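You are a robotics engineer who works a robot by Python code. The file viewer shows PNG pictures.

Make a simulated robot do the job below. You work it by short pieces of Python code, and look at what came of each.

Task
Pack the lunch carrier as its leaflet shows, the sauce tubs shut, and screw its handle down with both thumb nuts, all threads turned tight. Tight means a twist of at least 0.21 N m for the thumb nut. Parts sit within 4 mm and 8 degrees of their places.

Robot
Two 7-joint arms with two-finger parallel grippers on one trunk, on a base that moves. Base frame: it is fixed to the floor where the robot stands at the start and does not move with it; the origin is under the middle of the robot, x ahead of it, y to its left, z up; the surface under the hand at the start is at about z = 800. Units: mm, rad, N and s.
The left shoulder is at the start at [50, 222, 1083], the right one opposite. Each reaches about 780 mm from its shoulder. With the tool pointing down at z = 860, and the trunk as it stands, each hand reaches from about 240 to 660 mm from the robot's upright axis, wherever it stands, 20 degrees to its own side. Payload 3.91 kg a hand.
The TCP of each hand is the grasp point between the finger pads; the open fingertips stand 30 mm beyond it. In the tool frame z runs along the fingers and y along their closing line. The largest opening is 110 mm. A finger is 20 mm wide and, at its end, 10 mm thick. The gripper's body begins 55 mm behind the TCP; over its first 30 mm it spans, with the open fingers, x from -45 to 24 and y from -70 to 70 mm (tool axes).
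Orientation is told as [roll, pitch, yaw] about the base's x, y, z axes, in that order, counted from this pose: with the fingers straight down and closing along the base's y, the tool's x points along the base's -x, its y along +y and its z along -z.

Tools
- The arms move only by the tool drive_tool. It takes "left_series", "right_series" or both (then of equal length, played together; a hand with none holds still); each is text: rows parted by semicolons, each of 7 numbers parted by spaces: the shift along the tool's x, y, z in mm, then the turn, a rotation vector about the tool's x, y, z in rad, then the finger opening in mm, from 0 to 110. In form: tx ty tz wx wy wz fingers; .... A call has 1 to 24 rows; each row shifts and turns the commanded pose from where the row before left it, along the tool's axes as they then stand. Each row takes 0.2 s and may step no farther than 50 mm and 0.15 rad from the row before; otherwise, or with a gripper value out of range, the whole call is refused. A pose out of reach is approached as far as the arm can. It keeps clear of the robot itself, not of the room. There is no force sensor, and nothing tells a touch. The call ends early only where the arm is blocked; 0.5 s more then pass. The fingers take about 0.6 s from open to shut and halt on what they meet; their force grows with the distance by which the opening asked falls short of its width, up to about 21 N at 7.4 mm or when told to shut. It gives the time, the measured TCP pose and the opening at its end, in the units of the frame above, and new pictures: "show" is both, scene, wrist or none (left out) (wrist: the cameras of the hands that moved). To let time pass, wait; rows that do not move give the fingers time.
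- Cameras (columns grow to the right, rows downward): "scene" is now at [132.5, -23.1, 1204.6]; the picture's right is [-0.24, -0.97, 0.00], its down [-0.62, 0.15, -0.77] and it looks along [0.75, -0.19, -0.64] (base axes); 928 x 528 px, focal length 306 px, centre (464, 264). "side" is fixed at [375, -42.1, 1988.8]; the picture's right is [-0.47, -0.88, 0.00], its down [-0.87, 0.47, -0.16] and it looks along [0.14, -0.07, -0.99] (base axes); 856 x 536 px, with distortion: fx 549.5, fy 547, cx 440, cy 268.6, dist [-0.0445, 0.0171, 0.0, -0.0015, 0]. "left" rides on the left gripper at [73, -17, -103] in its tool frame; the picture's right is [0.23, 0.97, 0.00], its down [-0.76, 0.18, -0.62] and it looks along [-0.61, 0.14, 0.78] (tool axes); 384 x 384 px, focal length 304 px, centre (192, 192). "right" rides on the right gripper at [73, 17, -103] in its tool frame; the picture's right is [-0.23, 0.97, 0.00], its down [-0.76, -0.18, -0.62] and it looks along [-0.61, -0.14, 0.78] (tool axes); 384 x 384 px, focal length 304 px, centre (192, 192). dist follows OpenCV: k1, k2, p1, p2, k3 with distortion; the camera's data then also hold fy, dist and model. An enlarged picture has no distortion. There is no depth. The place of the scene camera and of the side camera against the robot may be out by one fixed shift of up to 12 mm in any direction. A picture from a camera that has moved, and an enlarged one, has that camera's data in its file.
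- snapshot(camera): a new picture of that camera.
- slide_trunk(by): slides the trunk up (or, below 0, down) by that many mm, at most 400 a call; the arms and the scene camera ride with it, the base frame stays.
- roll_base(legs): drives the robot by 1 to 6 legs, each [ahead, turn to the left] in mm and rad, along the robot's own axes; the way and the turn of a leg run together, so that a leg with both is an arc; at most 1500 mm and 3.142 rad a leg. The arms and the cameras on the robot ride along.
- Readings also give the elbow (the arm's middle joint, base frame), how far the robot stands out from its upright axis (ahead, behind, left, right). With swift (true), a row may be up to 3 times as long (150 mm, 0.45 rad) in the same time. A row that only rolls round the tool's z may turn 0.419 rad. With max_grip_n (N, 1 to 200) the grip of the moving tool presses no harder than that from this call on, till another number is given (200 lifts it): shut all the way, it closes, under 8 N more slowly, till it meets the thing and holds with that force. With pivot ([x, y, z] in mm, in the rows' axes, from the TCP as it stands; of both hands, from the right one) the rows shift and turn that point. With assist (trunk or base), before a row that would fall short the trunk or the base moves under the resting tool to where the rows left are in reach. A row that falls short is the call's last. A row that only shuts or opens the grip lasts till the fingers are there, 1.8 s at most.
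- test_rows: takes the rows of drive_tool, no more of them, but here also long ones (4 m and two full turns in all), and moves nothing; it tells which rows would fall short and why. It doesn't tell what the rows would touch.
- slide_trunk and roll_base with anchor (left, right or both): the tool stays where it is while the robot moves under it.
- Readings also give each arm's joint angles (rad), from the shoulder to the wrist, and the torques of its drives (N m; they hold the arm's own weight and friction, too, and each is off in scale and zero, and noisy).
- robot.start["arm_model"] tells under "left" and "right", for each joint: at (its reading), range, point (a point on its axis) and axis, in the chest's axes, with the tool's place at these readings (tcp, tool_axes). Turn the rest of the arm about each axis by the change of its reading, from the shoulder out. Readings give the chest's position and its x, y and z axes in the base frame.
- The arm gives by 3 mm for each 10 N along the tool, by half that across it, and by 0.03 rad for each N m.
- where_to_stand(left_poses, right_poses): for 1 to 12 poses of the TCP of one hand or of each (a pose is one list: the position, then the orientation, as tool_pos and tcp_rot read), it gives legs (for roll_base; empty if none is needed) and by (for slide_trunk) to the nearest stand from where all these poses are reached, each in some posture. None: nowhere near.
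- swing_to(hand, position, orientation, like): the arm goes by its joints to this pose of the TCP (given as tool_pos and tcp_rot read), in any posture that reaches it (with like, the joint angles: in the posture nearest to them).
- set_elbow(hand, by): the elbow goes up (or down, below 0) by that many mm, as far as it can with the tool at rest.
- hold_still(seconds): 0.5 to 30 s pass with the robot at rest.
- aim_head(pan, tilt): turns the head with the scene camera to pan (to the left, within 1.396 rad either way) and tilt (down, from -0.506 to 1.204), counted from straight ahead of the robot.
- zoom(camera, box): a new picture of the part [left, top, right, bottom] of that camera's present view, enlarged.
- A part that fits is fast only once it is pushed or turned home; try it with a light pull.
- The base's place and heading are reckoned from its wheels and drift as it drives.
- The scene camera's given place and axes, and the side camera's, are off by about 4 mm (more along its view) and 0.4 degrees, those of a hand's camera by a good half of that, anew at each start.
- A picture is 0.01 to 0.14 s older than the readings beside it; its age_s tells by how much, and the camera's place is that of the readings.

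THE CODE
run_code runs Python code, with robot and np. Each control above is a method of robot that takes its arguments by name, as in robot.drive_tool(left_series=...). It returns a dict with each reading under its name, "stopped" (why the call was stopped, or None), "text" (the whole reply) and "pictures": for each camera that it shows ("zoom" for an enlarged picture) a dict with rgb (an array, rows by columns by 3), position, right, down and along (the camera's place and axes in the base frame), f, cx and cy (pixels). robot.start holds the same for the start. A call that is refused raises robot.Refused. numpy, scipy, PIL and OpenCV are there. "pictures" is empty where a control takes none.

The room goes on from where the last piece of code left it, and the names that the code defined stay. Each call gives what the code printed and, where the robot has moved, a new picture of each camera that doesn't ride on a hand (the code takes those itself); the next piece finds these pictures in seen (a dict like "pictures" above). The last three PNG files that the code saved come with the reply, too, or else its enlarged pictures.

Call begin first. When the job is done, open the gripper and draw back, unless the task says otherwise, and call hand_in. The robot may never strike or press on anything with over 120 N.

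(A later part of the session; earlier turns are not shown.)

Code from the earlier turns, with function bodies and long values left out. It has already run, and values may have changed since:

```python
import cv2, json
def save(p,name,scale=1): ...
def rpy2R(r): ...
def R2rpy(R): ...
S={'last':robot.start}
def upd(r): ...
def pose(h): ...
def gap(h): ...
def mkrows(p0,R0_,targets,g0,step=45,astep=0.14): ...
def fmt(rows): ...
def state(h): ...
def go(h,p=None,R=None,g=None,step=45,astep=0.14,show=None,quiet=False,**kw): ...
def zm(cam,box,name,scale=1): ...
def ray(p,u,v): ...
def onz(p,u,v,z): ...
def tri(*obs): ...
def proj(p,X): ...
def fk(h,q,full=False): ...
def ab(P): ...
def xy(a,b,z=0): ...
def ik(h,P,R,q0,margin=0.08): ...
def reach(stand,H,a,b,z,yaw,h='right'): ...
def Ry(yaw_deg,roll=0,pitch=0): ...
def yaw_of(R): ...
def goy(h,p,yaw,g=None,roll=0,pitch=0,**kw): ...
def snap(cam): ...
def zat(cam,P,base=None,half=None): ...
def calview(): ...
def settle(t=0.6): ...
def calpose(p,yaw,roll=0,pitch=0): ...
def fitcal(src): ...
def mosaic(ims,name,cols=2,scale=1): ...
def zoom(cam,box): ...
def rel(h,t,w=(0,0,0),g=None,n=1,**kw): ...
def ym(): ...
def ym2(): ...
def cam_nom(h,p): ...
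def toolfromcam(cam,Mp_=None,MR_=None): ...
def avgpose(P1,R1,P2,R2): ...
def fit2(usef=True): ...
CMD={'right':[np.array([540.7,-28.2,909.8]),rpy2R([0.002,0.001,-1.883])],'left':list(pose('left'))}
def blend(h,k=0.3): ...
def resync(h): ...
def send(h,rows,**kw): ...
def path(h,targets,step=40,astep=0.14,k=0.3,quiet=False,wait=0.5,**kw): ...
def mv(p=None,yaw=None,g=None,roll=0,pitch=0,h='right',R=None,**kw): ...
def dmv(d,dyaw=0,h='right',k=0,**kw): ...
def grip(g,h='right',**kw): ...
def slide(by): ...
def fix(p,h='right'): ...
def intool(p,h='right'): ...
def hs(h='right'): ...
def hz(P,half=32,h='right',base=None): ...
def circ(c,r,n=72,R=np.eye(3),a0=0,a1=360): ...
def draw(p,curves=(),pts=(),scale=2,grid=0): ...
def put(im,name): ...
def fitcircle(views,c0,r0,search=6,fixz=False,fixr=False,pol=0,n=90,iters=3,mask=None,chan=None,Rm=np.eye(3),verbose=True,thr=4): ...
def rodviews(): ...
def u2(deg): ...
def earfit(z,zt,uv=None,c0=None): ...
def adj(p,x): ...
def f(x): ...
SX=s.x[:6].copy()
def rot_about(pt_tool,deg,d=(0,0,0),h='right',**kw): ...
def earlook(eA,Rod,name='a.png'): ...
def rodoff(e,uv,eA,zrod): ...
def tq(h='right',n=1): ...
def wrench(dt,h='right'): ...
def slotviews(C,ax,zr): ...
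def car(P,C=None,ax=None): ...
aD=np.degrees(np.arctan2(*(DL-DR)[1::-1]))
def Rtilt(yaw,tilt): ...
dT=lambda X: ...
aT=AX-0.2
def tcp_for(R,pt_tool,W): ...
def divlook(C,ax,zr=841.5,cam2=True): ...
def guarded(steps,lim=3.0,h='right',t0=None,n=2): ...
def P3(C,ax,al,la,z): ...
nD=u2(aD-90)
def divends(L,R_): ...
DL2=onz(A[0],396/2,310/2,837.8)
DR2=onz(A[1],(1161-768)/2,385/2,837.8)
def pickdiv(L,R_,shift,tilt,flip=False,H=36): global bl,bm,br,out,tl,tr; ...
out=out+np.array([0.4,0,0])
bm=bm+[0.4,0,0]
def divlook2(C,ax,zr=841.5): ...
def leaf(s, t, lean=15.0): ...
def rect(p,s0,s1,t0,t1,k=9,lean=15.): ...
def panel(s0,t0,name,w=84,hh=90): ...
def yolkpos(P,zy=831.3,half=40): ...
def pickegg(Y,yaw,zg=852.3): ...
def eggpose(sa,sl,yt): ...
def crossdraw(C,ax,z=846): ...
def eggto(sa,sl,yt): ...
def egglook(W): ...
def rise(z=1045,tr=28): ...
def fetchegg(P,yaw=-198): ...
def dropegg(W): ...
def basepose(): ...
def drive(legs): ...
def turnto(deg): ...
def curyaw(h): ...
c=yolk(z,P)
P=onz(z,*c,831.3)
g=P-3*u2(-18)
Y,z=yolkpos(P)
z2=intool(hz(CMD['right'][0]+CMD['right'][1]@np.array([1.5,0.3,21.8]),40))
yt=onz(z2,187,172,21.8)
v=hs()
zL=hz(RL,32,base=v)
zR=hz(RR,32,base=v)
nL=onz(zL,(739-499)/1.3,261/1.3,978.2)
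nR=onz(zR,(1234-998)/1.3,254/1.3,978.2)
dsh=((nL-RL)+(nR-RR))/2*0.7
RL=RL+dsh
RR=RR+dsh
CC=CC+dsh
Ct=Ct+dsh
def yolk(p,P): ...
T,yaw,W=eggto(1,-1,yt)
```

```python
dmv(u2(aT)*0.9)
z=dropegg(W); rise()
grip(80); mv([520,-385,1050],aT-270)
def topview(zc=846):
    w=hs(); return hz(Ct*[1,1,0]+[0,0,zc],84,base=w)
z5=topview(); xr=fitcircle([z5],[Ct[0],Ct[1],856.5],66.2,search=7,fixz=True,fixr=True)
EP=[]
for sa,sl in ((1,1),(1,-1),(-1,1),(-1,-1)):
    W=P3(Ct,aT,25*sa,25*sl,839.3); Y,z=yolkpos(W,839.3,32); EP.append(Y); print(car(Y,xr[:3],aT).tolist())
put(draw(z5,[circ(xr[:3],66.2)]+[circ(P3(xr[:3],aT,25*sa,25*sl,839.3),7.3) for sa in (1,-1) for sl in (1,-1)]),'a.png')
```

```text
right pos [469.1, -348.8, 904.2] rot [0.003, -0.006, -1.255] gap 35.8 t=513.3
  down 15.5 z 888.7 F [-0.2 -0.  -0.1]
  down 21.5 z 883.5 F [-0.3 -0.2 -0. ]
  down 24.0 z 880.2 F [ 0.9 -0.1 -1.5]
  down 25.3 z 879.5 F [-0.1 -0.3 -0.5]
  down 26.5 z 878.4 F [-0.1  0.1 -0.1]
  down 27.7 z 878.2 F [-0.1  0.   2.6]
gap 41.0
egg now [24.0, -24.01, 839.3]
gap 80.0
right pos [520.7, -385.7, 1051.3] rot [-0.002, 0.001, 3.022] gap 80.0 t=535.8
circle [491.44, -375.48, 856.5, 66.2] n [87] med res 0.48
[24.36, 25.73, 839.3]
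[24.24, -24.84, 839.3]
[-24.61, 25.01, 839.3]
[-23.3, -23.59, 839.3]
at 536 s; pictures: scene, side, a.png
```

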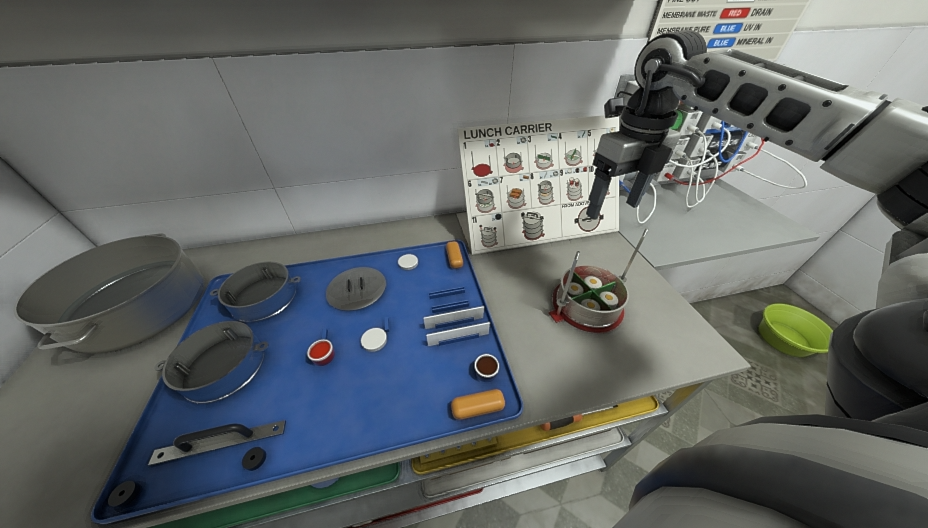

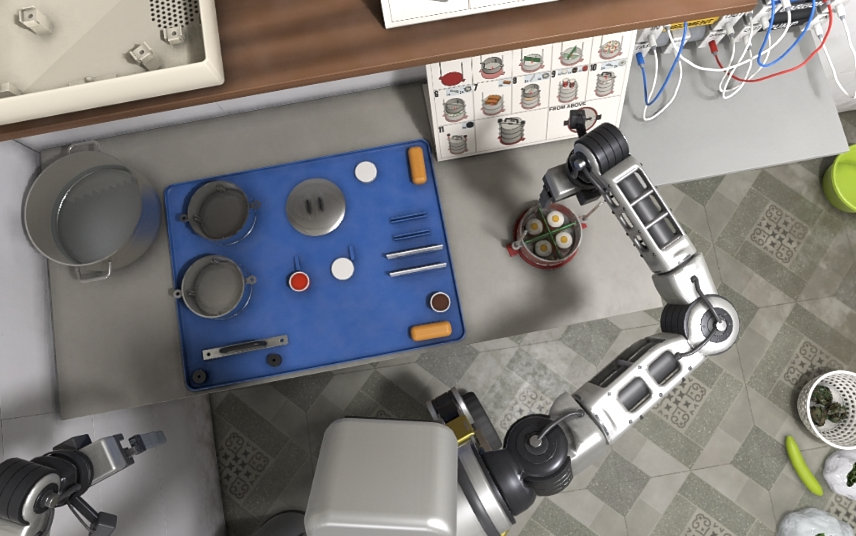

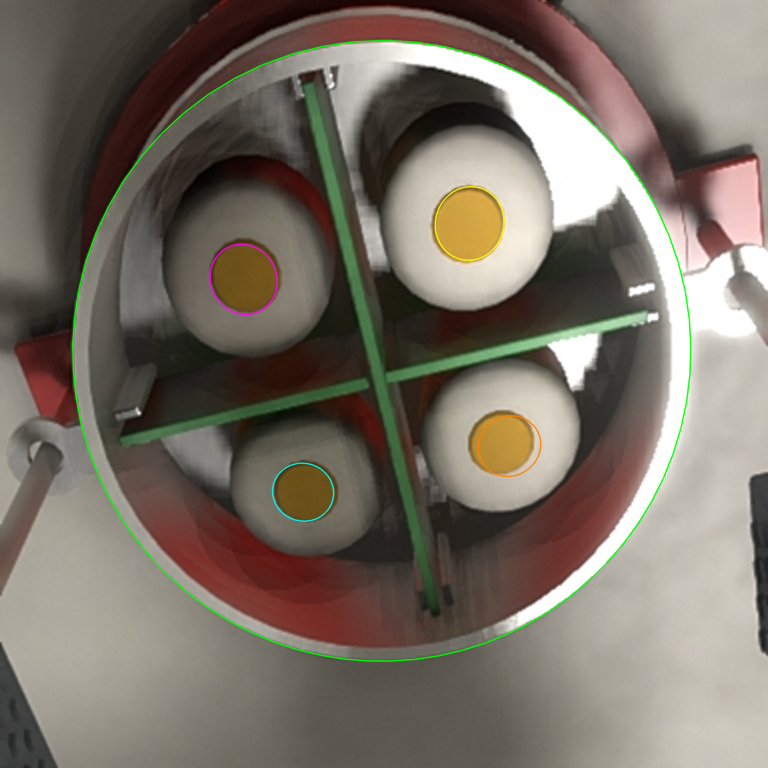

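```python
Ct=np.r_[(Ct[:2]+xr[:2])/2,Ct[2]]
E=EP[3]; yaw=aT-205-180
mv([E[0],E[1],1045],yaw,g=0,quiet=True); mv([E[0],E[1],950],yaw,step=20,quiet=True); mv([E[0],E[1],890],yaw,step=15)
res=guarded([12,4,1.5,1,1,1,1],lim=2.0)
if res[1] and pose('right')[0][2]<875:
    dmv(-1.7*u2(aT)-1.4*u2(aT-90)); print(wrench(tq(n=2)-res[2]))
slide(22); p=CMD['right'][0]; mv([p[0],p[1],1045],R=CMD['right'][1],step=25,quiet=True)
grip(80); mv([520,-385,1050],aT-270)
z5=topview(); xr=fitcircle([z5],[Ct[0],Ct[1],856.5],66.2,search=7,fixz=True,fixr=True)
EP=[]
for sa,sl in ((1,1),(1,-1),(-1,1),(-1,-1)):
    W=P3(Ct,aT,25*sa,25*sl,839.3); Y,z=yolkpos(W,839.3,32); EP.append(Y); print(car(Y,xr[:3],aT).tolist())
put(draw(z5,[circ(xr[:3],66.2)]+[circ(P3(xr[:3],aT,25*sa,25*sl,839.3),7.3) for sa in (1,-1) for sl in (1,-1)]),'a.png')
```

```text
right pos [465.2, -394.9, 891.8] rot [0.001, 0.003, 1.013] gap 0.0 t=543.4
  down 12.0 z 879.9 F [-0.7  0.3  1.5]
  down 16.0 z 876.1 F [ 0.3  0.6 -0.3]
  down 17.5 z 873.4 F [-0.3  0.5  0.4]
  down 18.5 z 873.9 F [-0.1  0.5  0. ]
  down 19.5 z 872.4 F [-0.1  0.2 -0. ]
  down 20.5 z 872.6 F [-0.3  0.3  0.7]
  down 21.5 z 871.3 F [ 0.2  0.6 -0.1]
gap 79.8
right pos [521.7, -383.3, 1052.2] rot [-0.001, 0.007, 3.019] gap 79.8 t=566.0
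circle [491.45, -375.51, 856.5, 66.2] n [81] med res 0.27
[24.34, 25.74, 839.3]
[24.3, -24.87, 839.3]
[-24.7, 24.92, 839.3]
[-23.29, -23.74, 839.3]
at 566 s; pictures: scene, side, a.png
```

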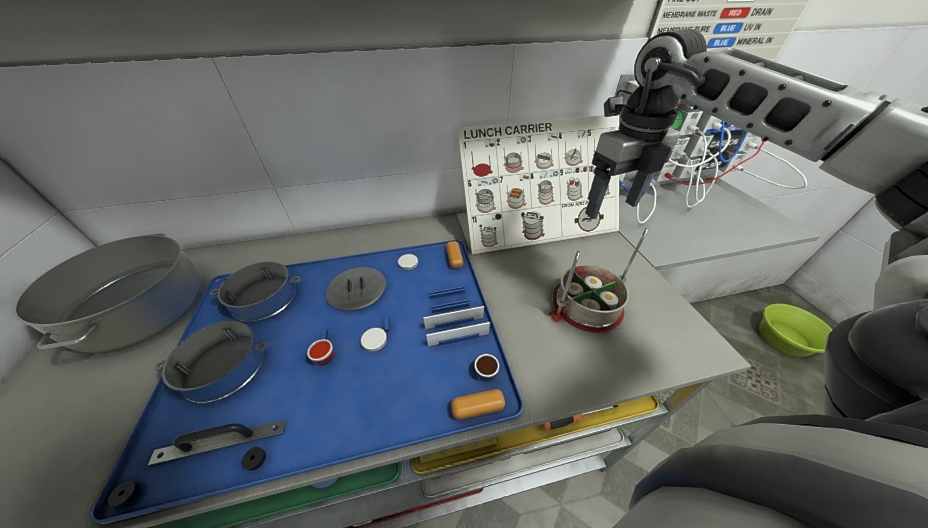

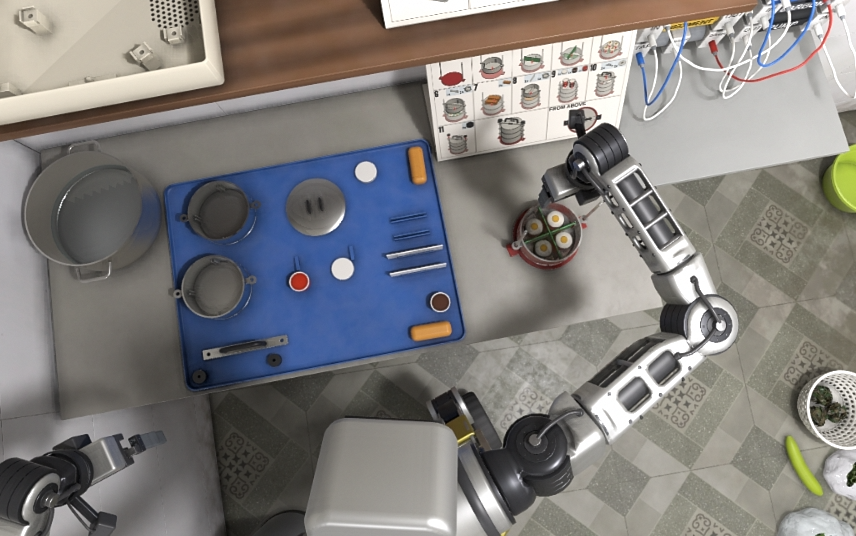

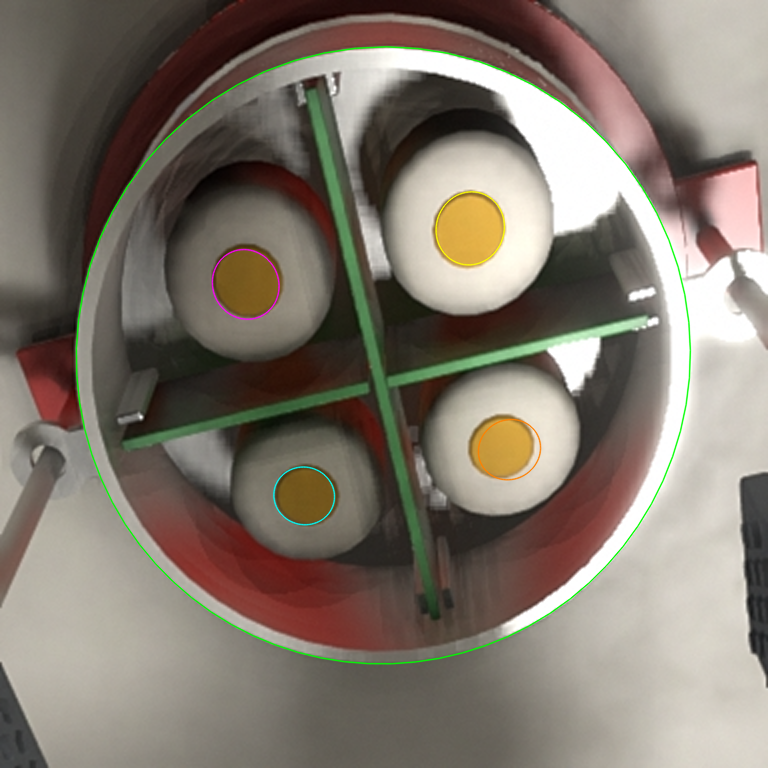

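```python
E=EP[3]; yaw=aT-205-180
mv([E[0],E[1],1045],yaw,g=0,quiet=True); mv([E[0],E[1],950],yaw,step=20,quiet=True); mv([E[0],E[1],890],yaw,step=15)
res=guarded([12,5,1.5,1,1,1,1,1,1],lim=2.2)
if res[1] and pose('right')[0][2]<874:
    dmv(-1.6*u2(aT)-1.3*u2(aT-90)); print(wrench(tq(n=2)-res[2]))
slide(24); p=CMD['right'][0]; mv([p[0],p[1],1045],R=CMD['right'][1],step=25,quiet=True)
grip(80); mv([520,-385,1050],aT-270)
z5=topview(); xr=fitcircle([z5],[Ct[0],Ct[1],856.5],66.2,search=7,fixz=True,fixr=True)
EP=[]
for sa,sl in ((1,1),(1,-1),(-1,1),(-1,-1)):
    W=P3(Ct,aT,25*sa,25*sl,839.3); Y,z=yolkpos(W,839.3,32); EP.append(Y); print(car(Y,xr[:3],aT).tolist())
put(draw(z5,[circ(xr[:3],66.2)]+[circ(P3(xr[:3],aT,25*sa,25*sl,839.3),7.3) for sa in (1,-1) for sl in (1,-1)]),'a.png')
```

```text
right pos [465.6, -397.4, 889.1] rot [-0.002, -0.007, 1.015] gap 0.1 t=573.8
  down 12.0 z 877.4 F [-0.6 -0.5  1.1]
  down 17.0 z 872.3 F [-1.  -0.6  1.4]
  down 18.5 z 872.0 F [ 0.1 -0.1 -0.1]
  down 19.5 z 871.0 F [-0.3 -0.5  0.5]
  down 20.5 z 870.1 F [ 0.1 -0.5  1.1]
  down 21.5 z 870.0 F [-0.2 -0.7  2.8]
right pos [464.7, -397.3, 869.4] rot [-0.004, -0.009, 1.015] gap 0.1 t=586.4
[0.2 1.3 6.1]
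gap 79.8
right pos [519.6, -385.6, 1047.9] rot [0.0, 0.001, 3.023] gap 79.8 t=597.4
circle [491.03, -375.83, 856.5, 66.2] n [84] med res 0.48
[24.36, 25.77, 839.3]
[24.28, -24.8, 839.3]
[-24.63, 24.99, 839.3]
[-24.72, -25.32, 839.3]
at 597 s; pictures: scene, side, a.png
```

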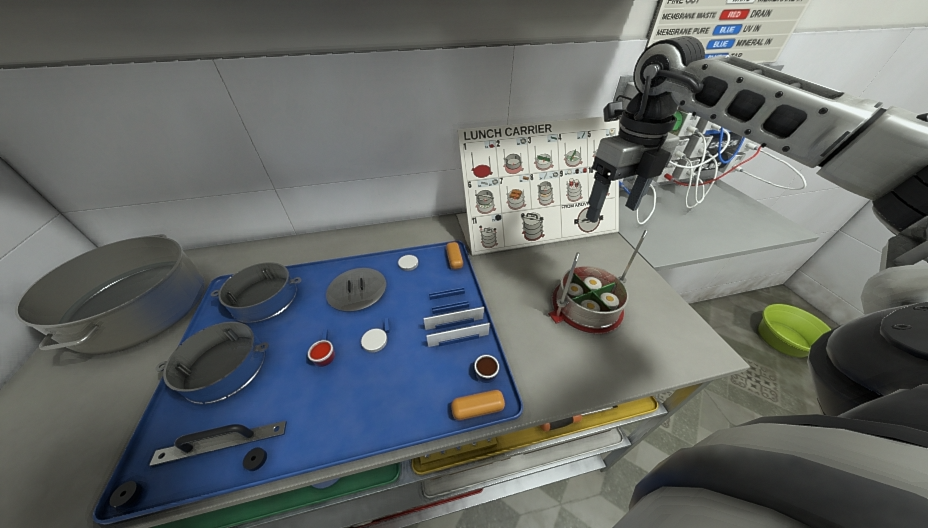

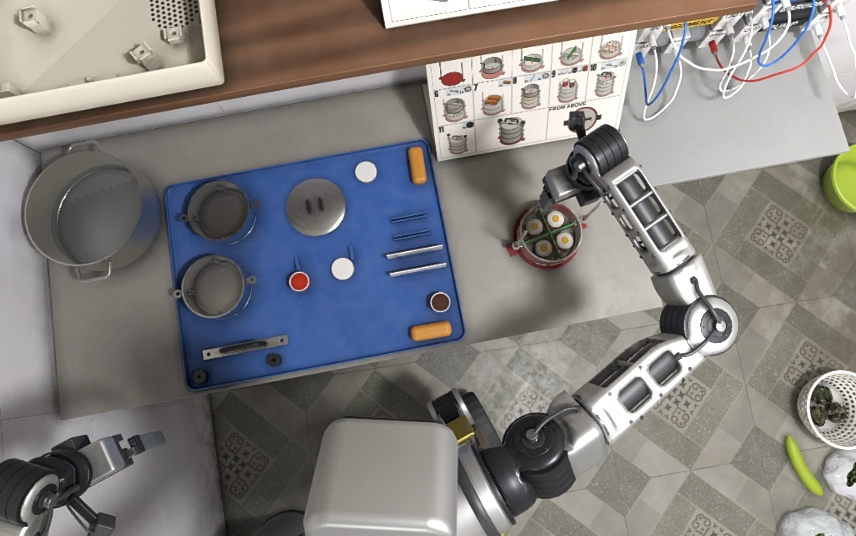

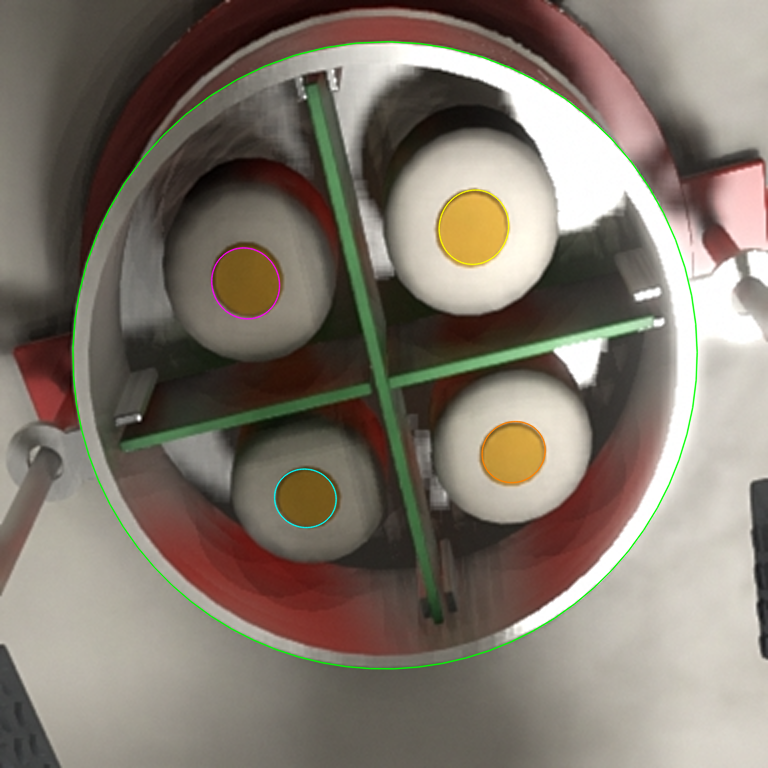

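```python
DL3,DR3=DL2-40*nD+dsh,DR2-40*nD+dsh; DM3=(DL3+DR3)/2
mv([540,-220,1060],-150)
mv(DM3+u2(aD)*25-nD*17+[0,0,115],aD-180,max_grip_n=200); print(S['last']['right_elbow'])
A=divends(DL3,DR3)
```

```text
right pos [541.3, -217.6, 1059.8] rot [-0.003, 0.003, -2.618] gap 79.8 t=599.4
right pos [582.2, -78.7, 950.7] rot [0.001, 0.0, -1.879] gap 79.8 t=601.6
[392.3, -292.5, 1099.4]
at 602 s; pictures: scene, side, a.png
```

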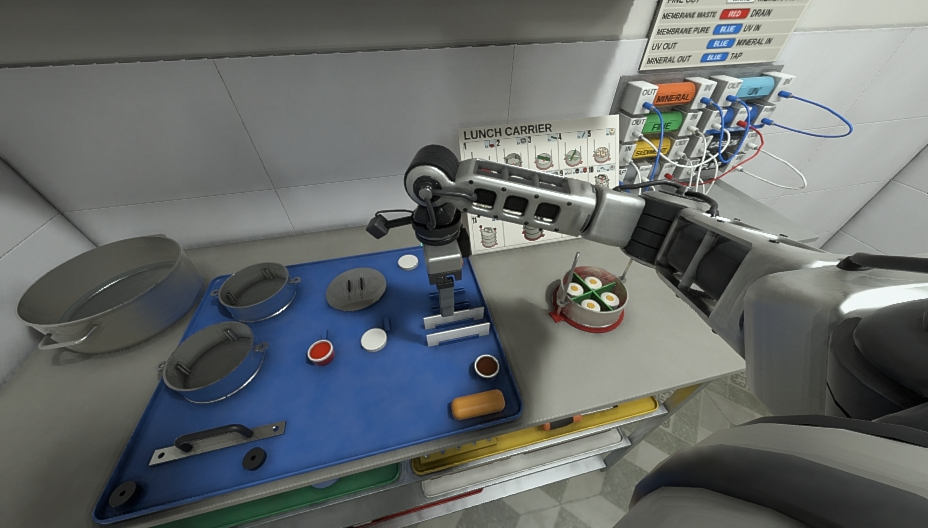

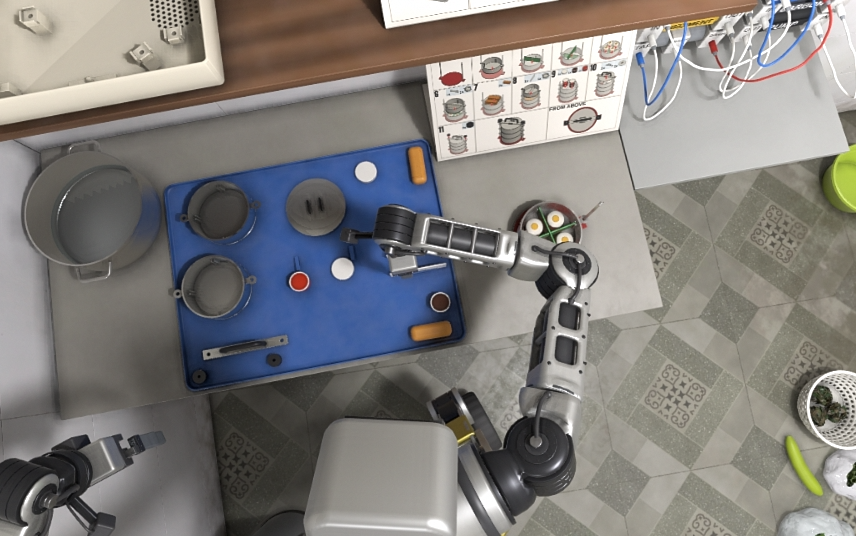

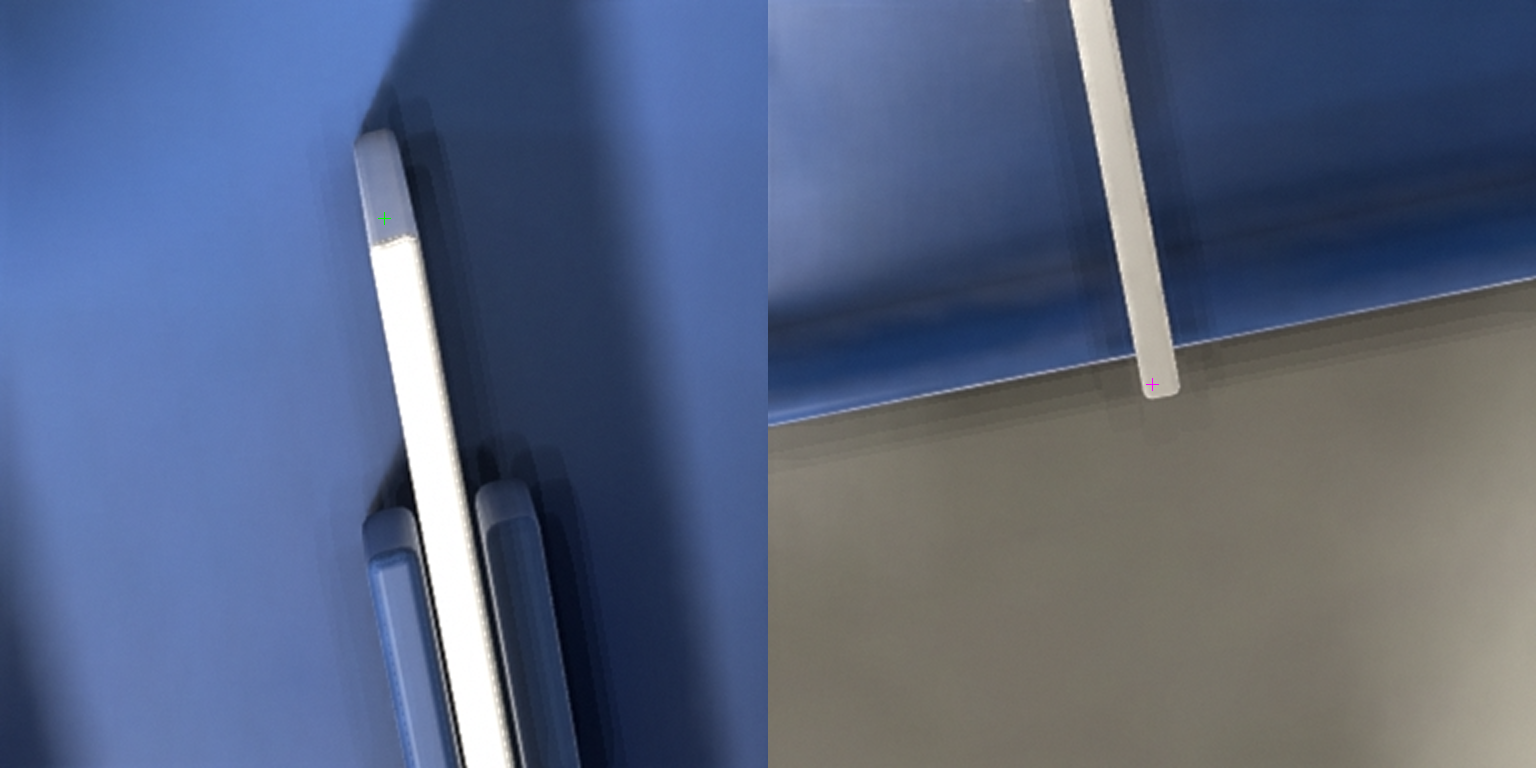

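```python
def elbow_up(zmin=1190,h='right'):
    e=S['last'][h+'_elbow'][2]
    if e<zmin-10:
        r=upd(robot.set_elbow(hand=h,by=float(zmin-e))); settle(0.5); print('elbow',r[h+'_elbow'],r['stopped'])
DL3=onz(A[0],393/2,241/2,837.8); DR3=onz(A[1],(1163-768)/2,397/2,837.8); print(DL3,DR3,np.linalg.norm(DL3-DR3),np.degrees(np.arctan2(*(DL3-DR3)[1::-1])))
elbow_up(1210)
a1=pickdiv(DL3,DR3,0,13); print(S['last']['right_elbow'])
slide(-14)
mv([590,-60,1010],R=CMD['right'][1],step=30)
turnto(42); r=upd(robot.aim_head(pan=-0.45,tilt=0.75))
```

```text
[610.9 -47.4 837.8] [ 575.1 -162.8  837.8] 120.83846327273685 72.77582483331992
elbow [411.0, -301.9, 1211.0] None
right pos [592.9, -105.6, 900.6] rot [-0.002, 0.225, -1.869] gap 14.6 t=605.8
right pos [591.1, -103.8, 872.6] rot [-0.002, 0.225, -1.869] gap 14.6 t=607.1
right pos [592.4, -105.5, 851.8] rot [-0.001, 0.225, -1.869] gap 14.6 t=609.4
gap 6.9
gap 1.4
grip at [-0.  -0.7 13.9]
right pos [593.3, -105.4, 914.7] rot [-0.002, 0.225, -1.869] gap 1.4 t=615.0
[380.1, -329.8, 1193.3]
right pos [590.8, -62.3, 1012.5] rot [-0.002, 0.225, -1.869] gap 1.4 t=618.2
base [141.6 122.4   0. ] 43.77 right pos [590.8, 297.5, 1010.3] rot [0.001, 0.232, -1.116] gap 1.4 t=621.2 [625.6, -29.0, 1216.1]
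at 622 s; pictures: scene, side, a.png
```

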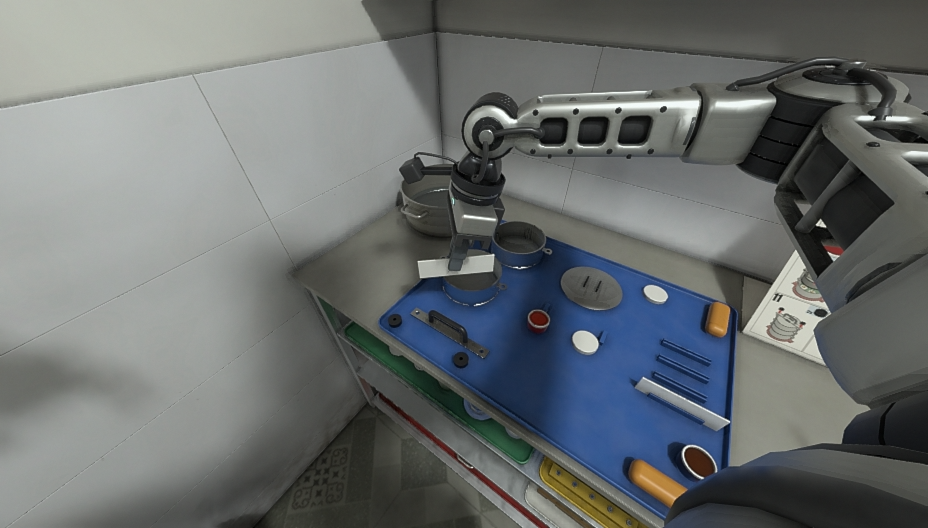

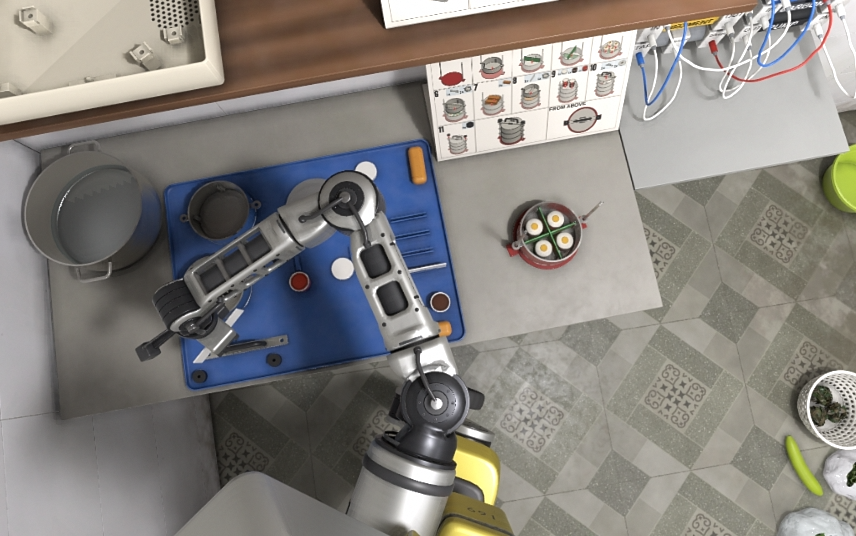

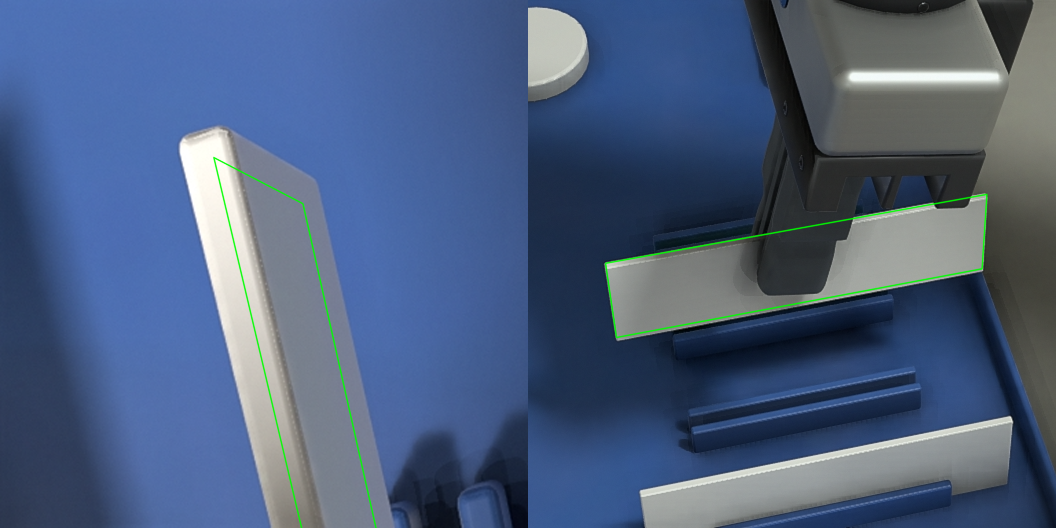

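```python
out=out+np.array([1.2,0,0]); bm=bm+[1.2,0,0]
cB=np.array([724,310,854.4])
def tinlook(c,ax=72.6):
    v=hs(); x=fitcircle([v],c,66.4,search=10,fixz=True,fixr=True,iters=4,mask=lambda vi,t,uv:(uv[:,1]<200))
    zs=[hz(x[:3]+u2(ax)*79.3*s+[0,0,-10.4],32,base=v) for s in (1,-1)]
    mosaic([draw(v,[circ(x[:3],66.4)],scale=1.3)]+[draw(z,[circ(x[:3],66.4)],[x[:3]+u2(ax)*79.3*s+[0,0,-10.4] for s in (1,-1)],scale=1.3) for z in zs],'a.png',3)
    return x[:3],zs
mv([712,322,1020],-198,step=30)
cB,zsB=tinlook(cB)
```

```text
right pos [710.2, 319.4, 1020.2] rot [0.0, -0.003, 2.828] gap 1.4 t=626.7
circle [720.86, 311.03, 854.4, 66.4] n [45] med res 0.67
at 627 s; pictures: scene, side, a.png
```

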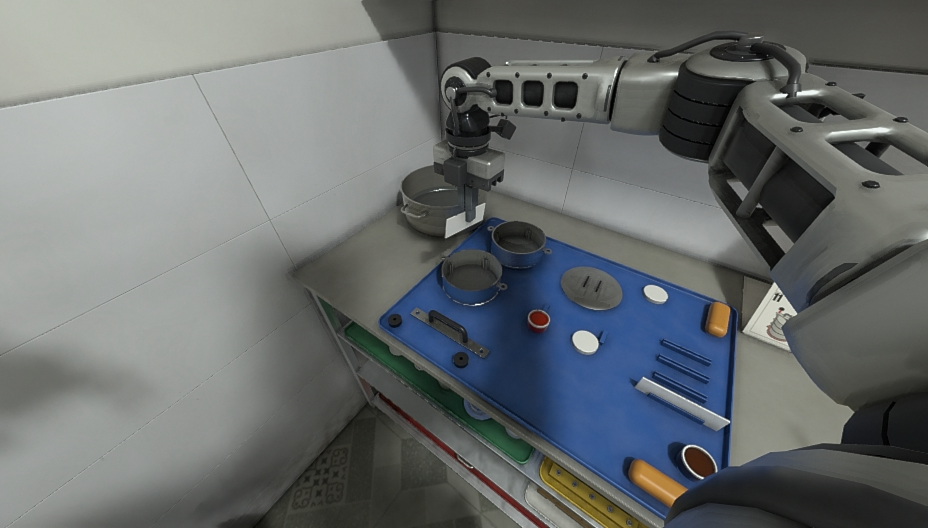

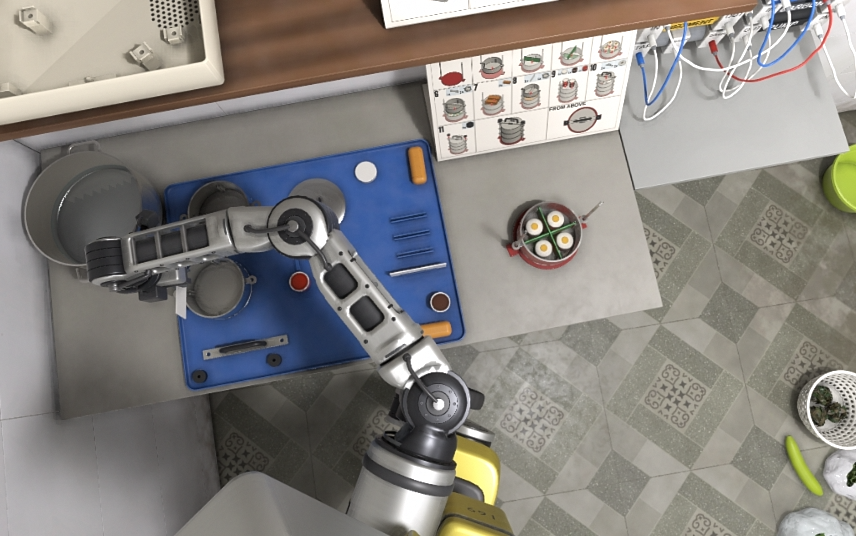

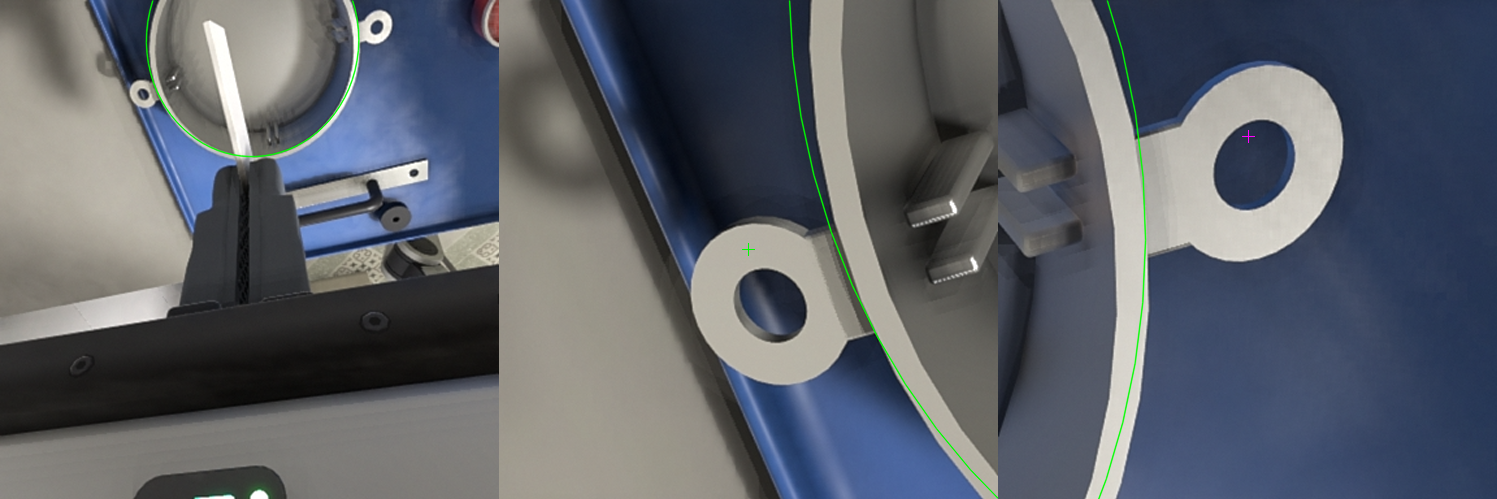

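```python
def ears(zs,uvs,k=1.3,ze=844):
    E=[]
    for z,(u,v) in zip(zs,uvs):
        x=fitcircle([z],onz(z,u/k,v/k,ze),4.25,search=4,fixz=True); E.append(x[:3])
    ax=np.degrees(np.arctan2(*(E[0]-E[1])[1::-1])); print(np.linalg.norm(E[0]-E[1]),ax,(E[0]+E[1])/2); return (E[0]+E[1])/2,ax
cB,aB=ears(zsB,[(271,305),(256,165)])
Rp=Rtilt(aB-180,13); T1=tcp_for(Rp,bm,[cB[0],cB[1],865]); print(T1)
mv([T1[0],T1[1],970],R=Rp,step=30); mv(T1,R=Rp,step=20)
def divlook3(C,ax,zr):
    v=hs(); Wd=v['P']+out@v['R'].T
    a1=hz(Wd[3],32,base=v)
    e0=Wd[3].copy(); e0[2]=zr; ux=(Wd[3]-Wd[2]); ux[2]=0; ux/=np.linalg.norm(ux); uy=np.cross(ux,[0,0,1])
    sl=[np.array([e0+ux*r+uy*w for r in (-4.0,2.3)]) for w in (-2.35,2.35)]
    im1=draw(a1,[Wd]+sl); M=(Wd[2]+Wd[3])/2
    sz=adj(zat('scene',M),SX); u,v_=proj(sz,M)[0].astype(int)
    im2=cv2.resize(sz['rgb'][max(v_-192,0):v_+192,max(u-192,0):u+192],None,fx=2,fy=2,interpolation=cv2.INTER_CUBIC)
    mosaic([im1,im2],'a.png')
    print('ends',car(Wd[3],C,ax).tolist(),car(Wd[2],C,ax).tolist()); return a1,sz
a1,sz=divlook3(cB,aB,839.3)
```

```text
circle [738.48, 388.73, 844.0, 4.17] n [90] med res 0.02
circle [694.26, 235.73, 844.0, 4.18] n [90] med res 0.02
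159.25998933009845 73.8802646548321 [716.4 312.2 844. ]
[715.8 310.3 914.6]
right pos [713.7, 308.5, 969.8] rot [-0.003, 0.23, -1.853] gap 1.4 t=630.2
right pos [714.9, 305.9, 915.9] rot [-0.003, 0.23, -1.853] gap 1.4 t=632.2
ends [55.85, 0.15, 867.18] [-64.99, 0.12, 866.49]
at 632 s; pictures: scene, side, a.png
```

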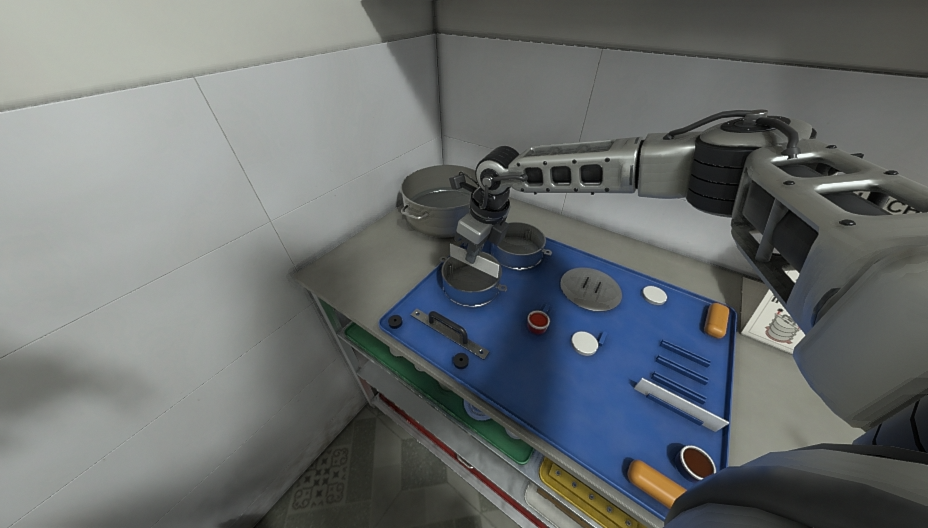

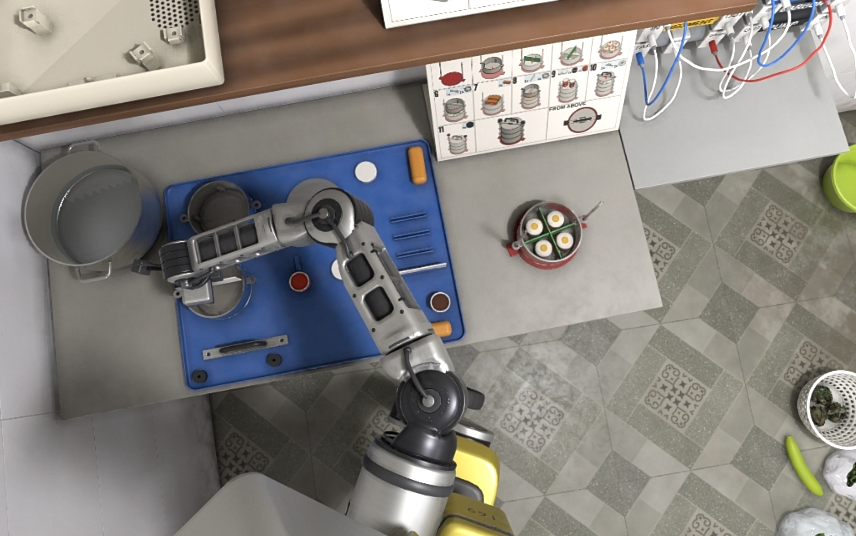

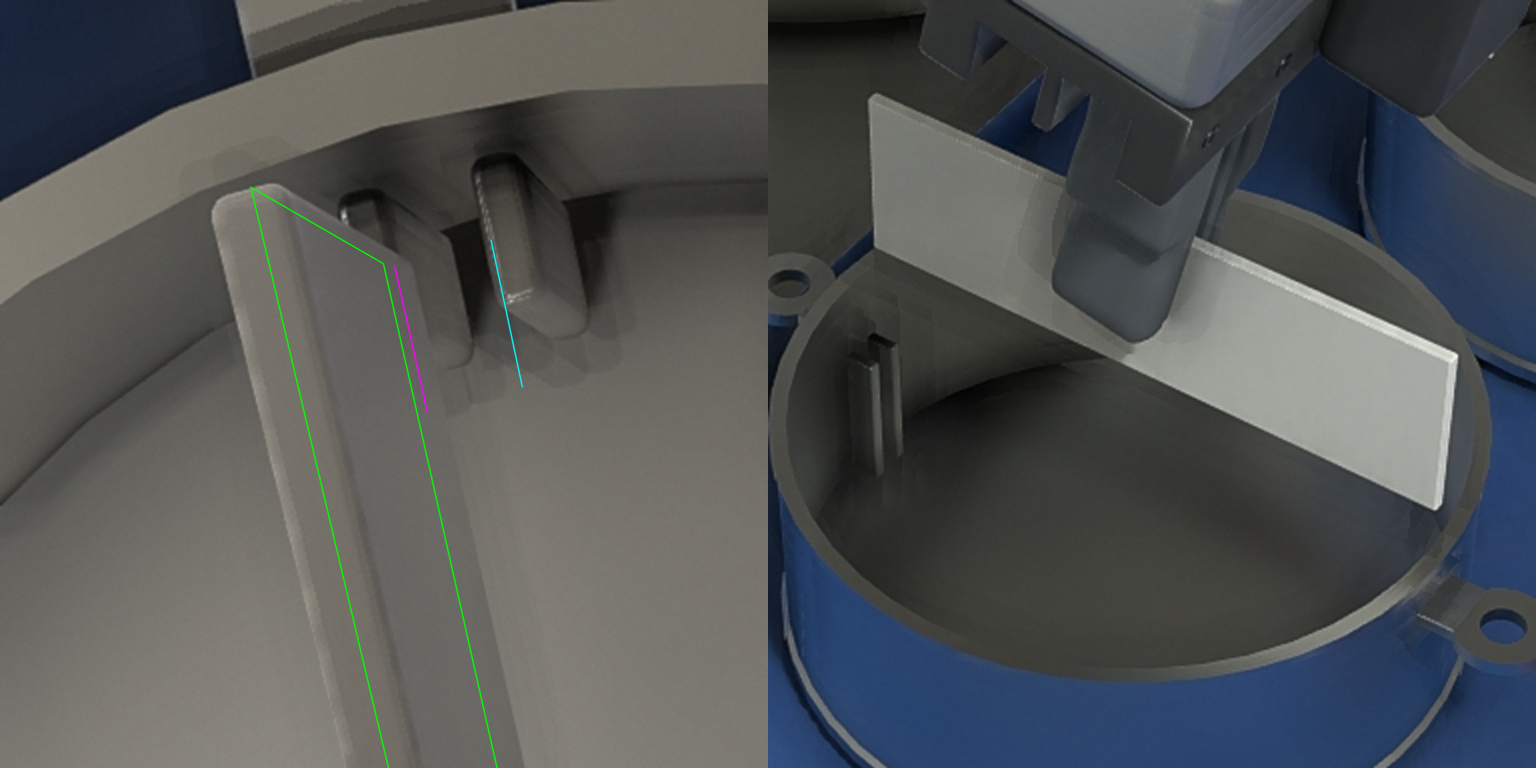

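```python
dmv(3.8*u2(aB)+[0,0,-8]); a1,sz=divlook3(cB,aB,839.3)
```

```text
right pos [715.8, 311.2, 909.4] rot [-0.004, 0.232, -1.851] gap 1.4 t=633.5
ends [60.93, -0.46, 859.42] [-59.9, -0.34, 858.67]
at 633 s; pictures: scene, side, a.png
```

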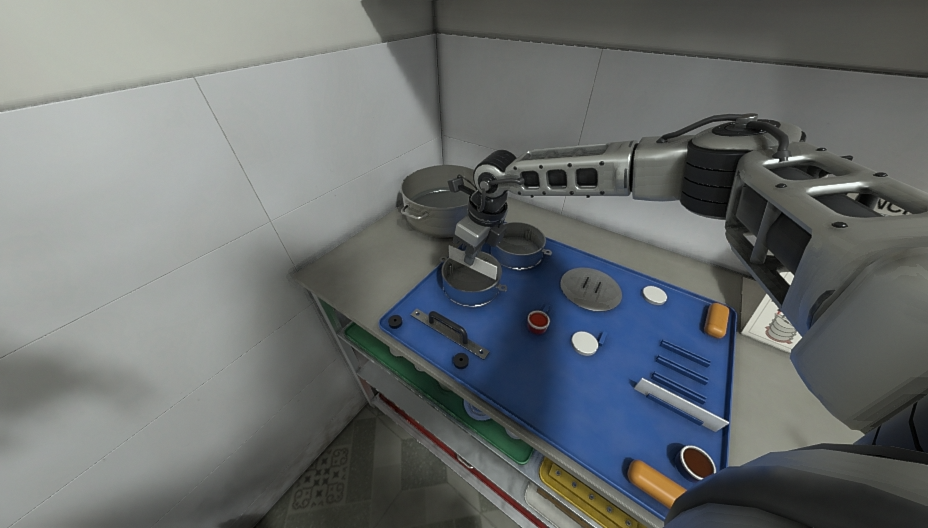

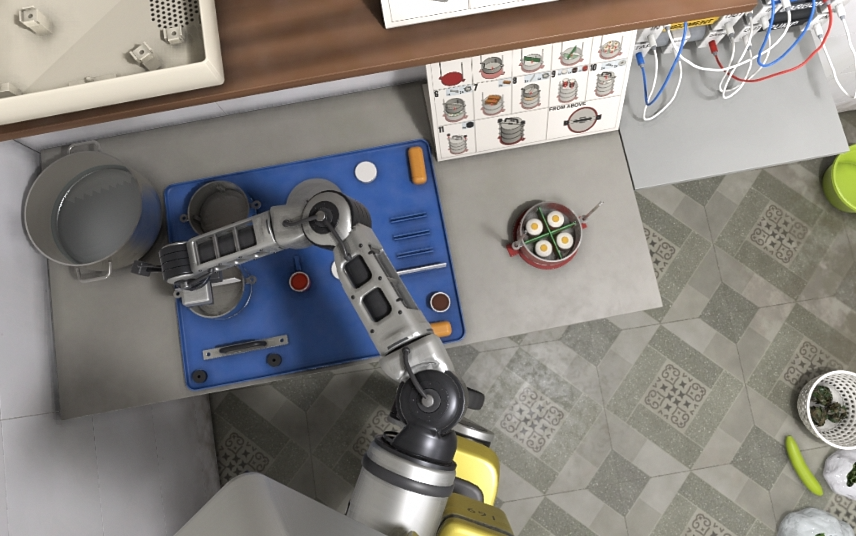

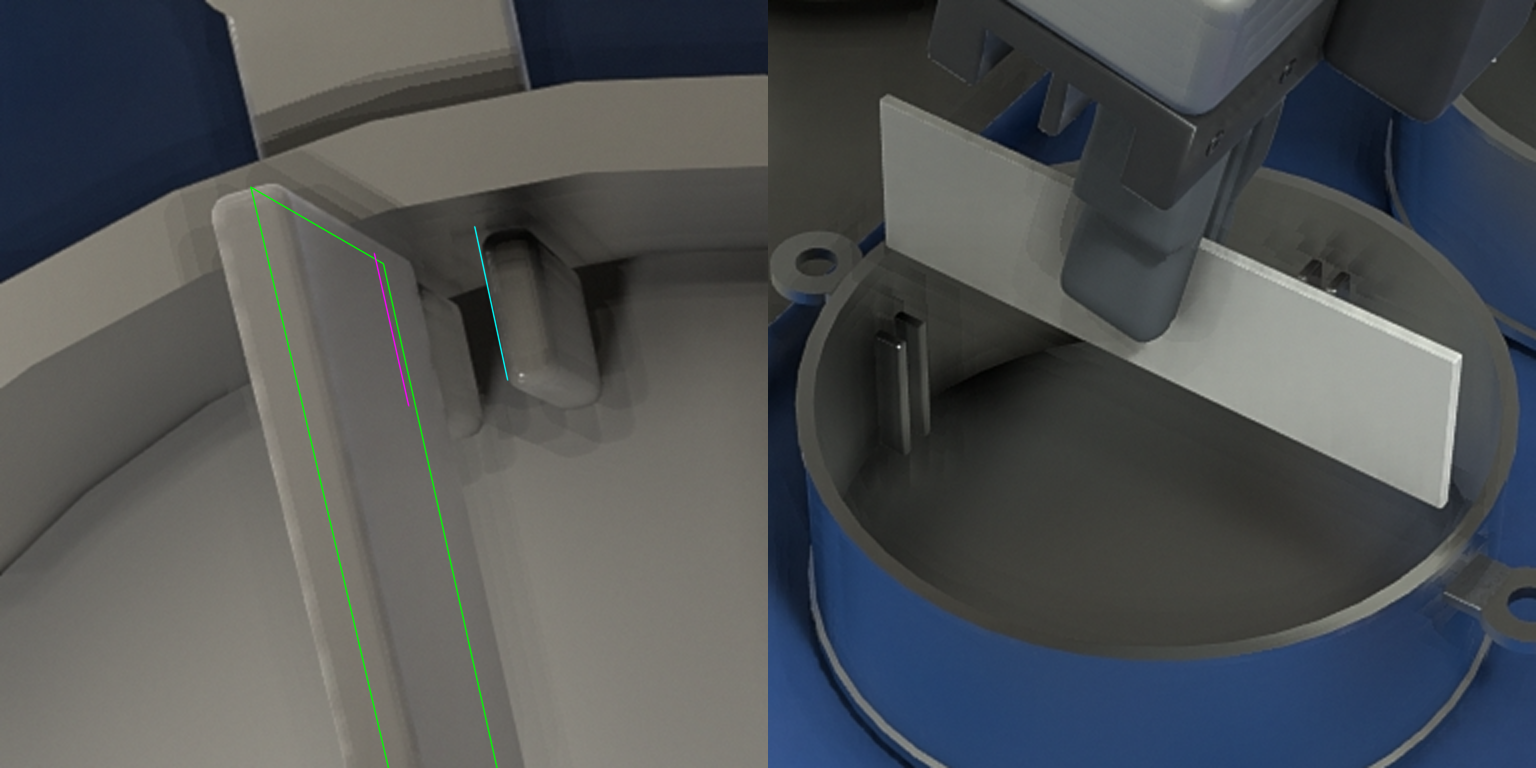

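```python
res=guarded([4,2.5,10,2.5,1.5,1.5,2])
a1,sz=divlook3(cB,aB,839.3)
```

```text
down 4.0 z 903.8 F [ 0.1 -0.5  0.4]
  down 6.5 z 902.6 F [-0.4 -0.7 -0. ]
  down 16.5 z 891.3 F [-0.3 -1.2  0.8]
  down 19.0 z 888.6 F [ 0.2 -1.   0.5]
  down 20.5 z 888.5 F [-0.1 -0.7  0.4]
  down 22.0 z 886.5 F [-0.2 -0.5  0.2]
  down 24.0 z 885.3 F [-0.4 -1.4  1.1]
ends [60.3, 0.47, 835.3] [-60.53, 0.72, 834.6]
at 647 s; pictures: scene, side, a.png
```

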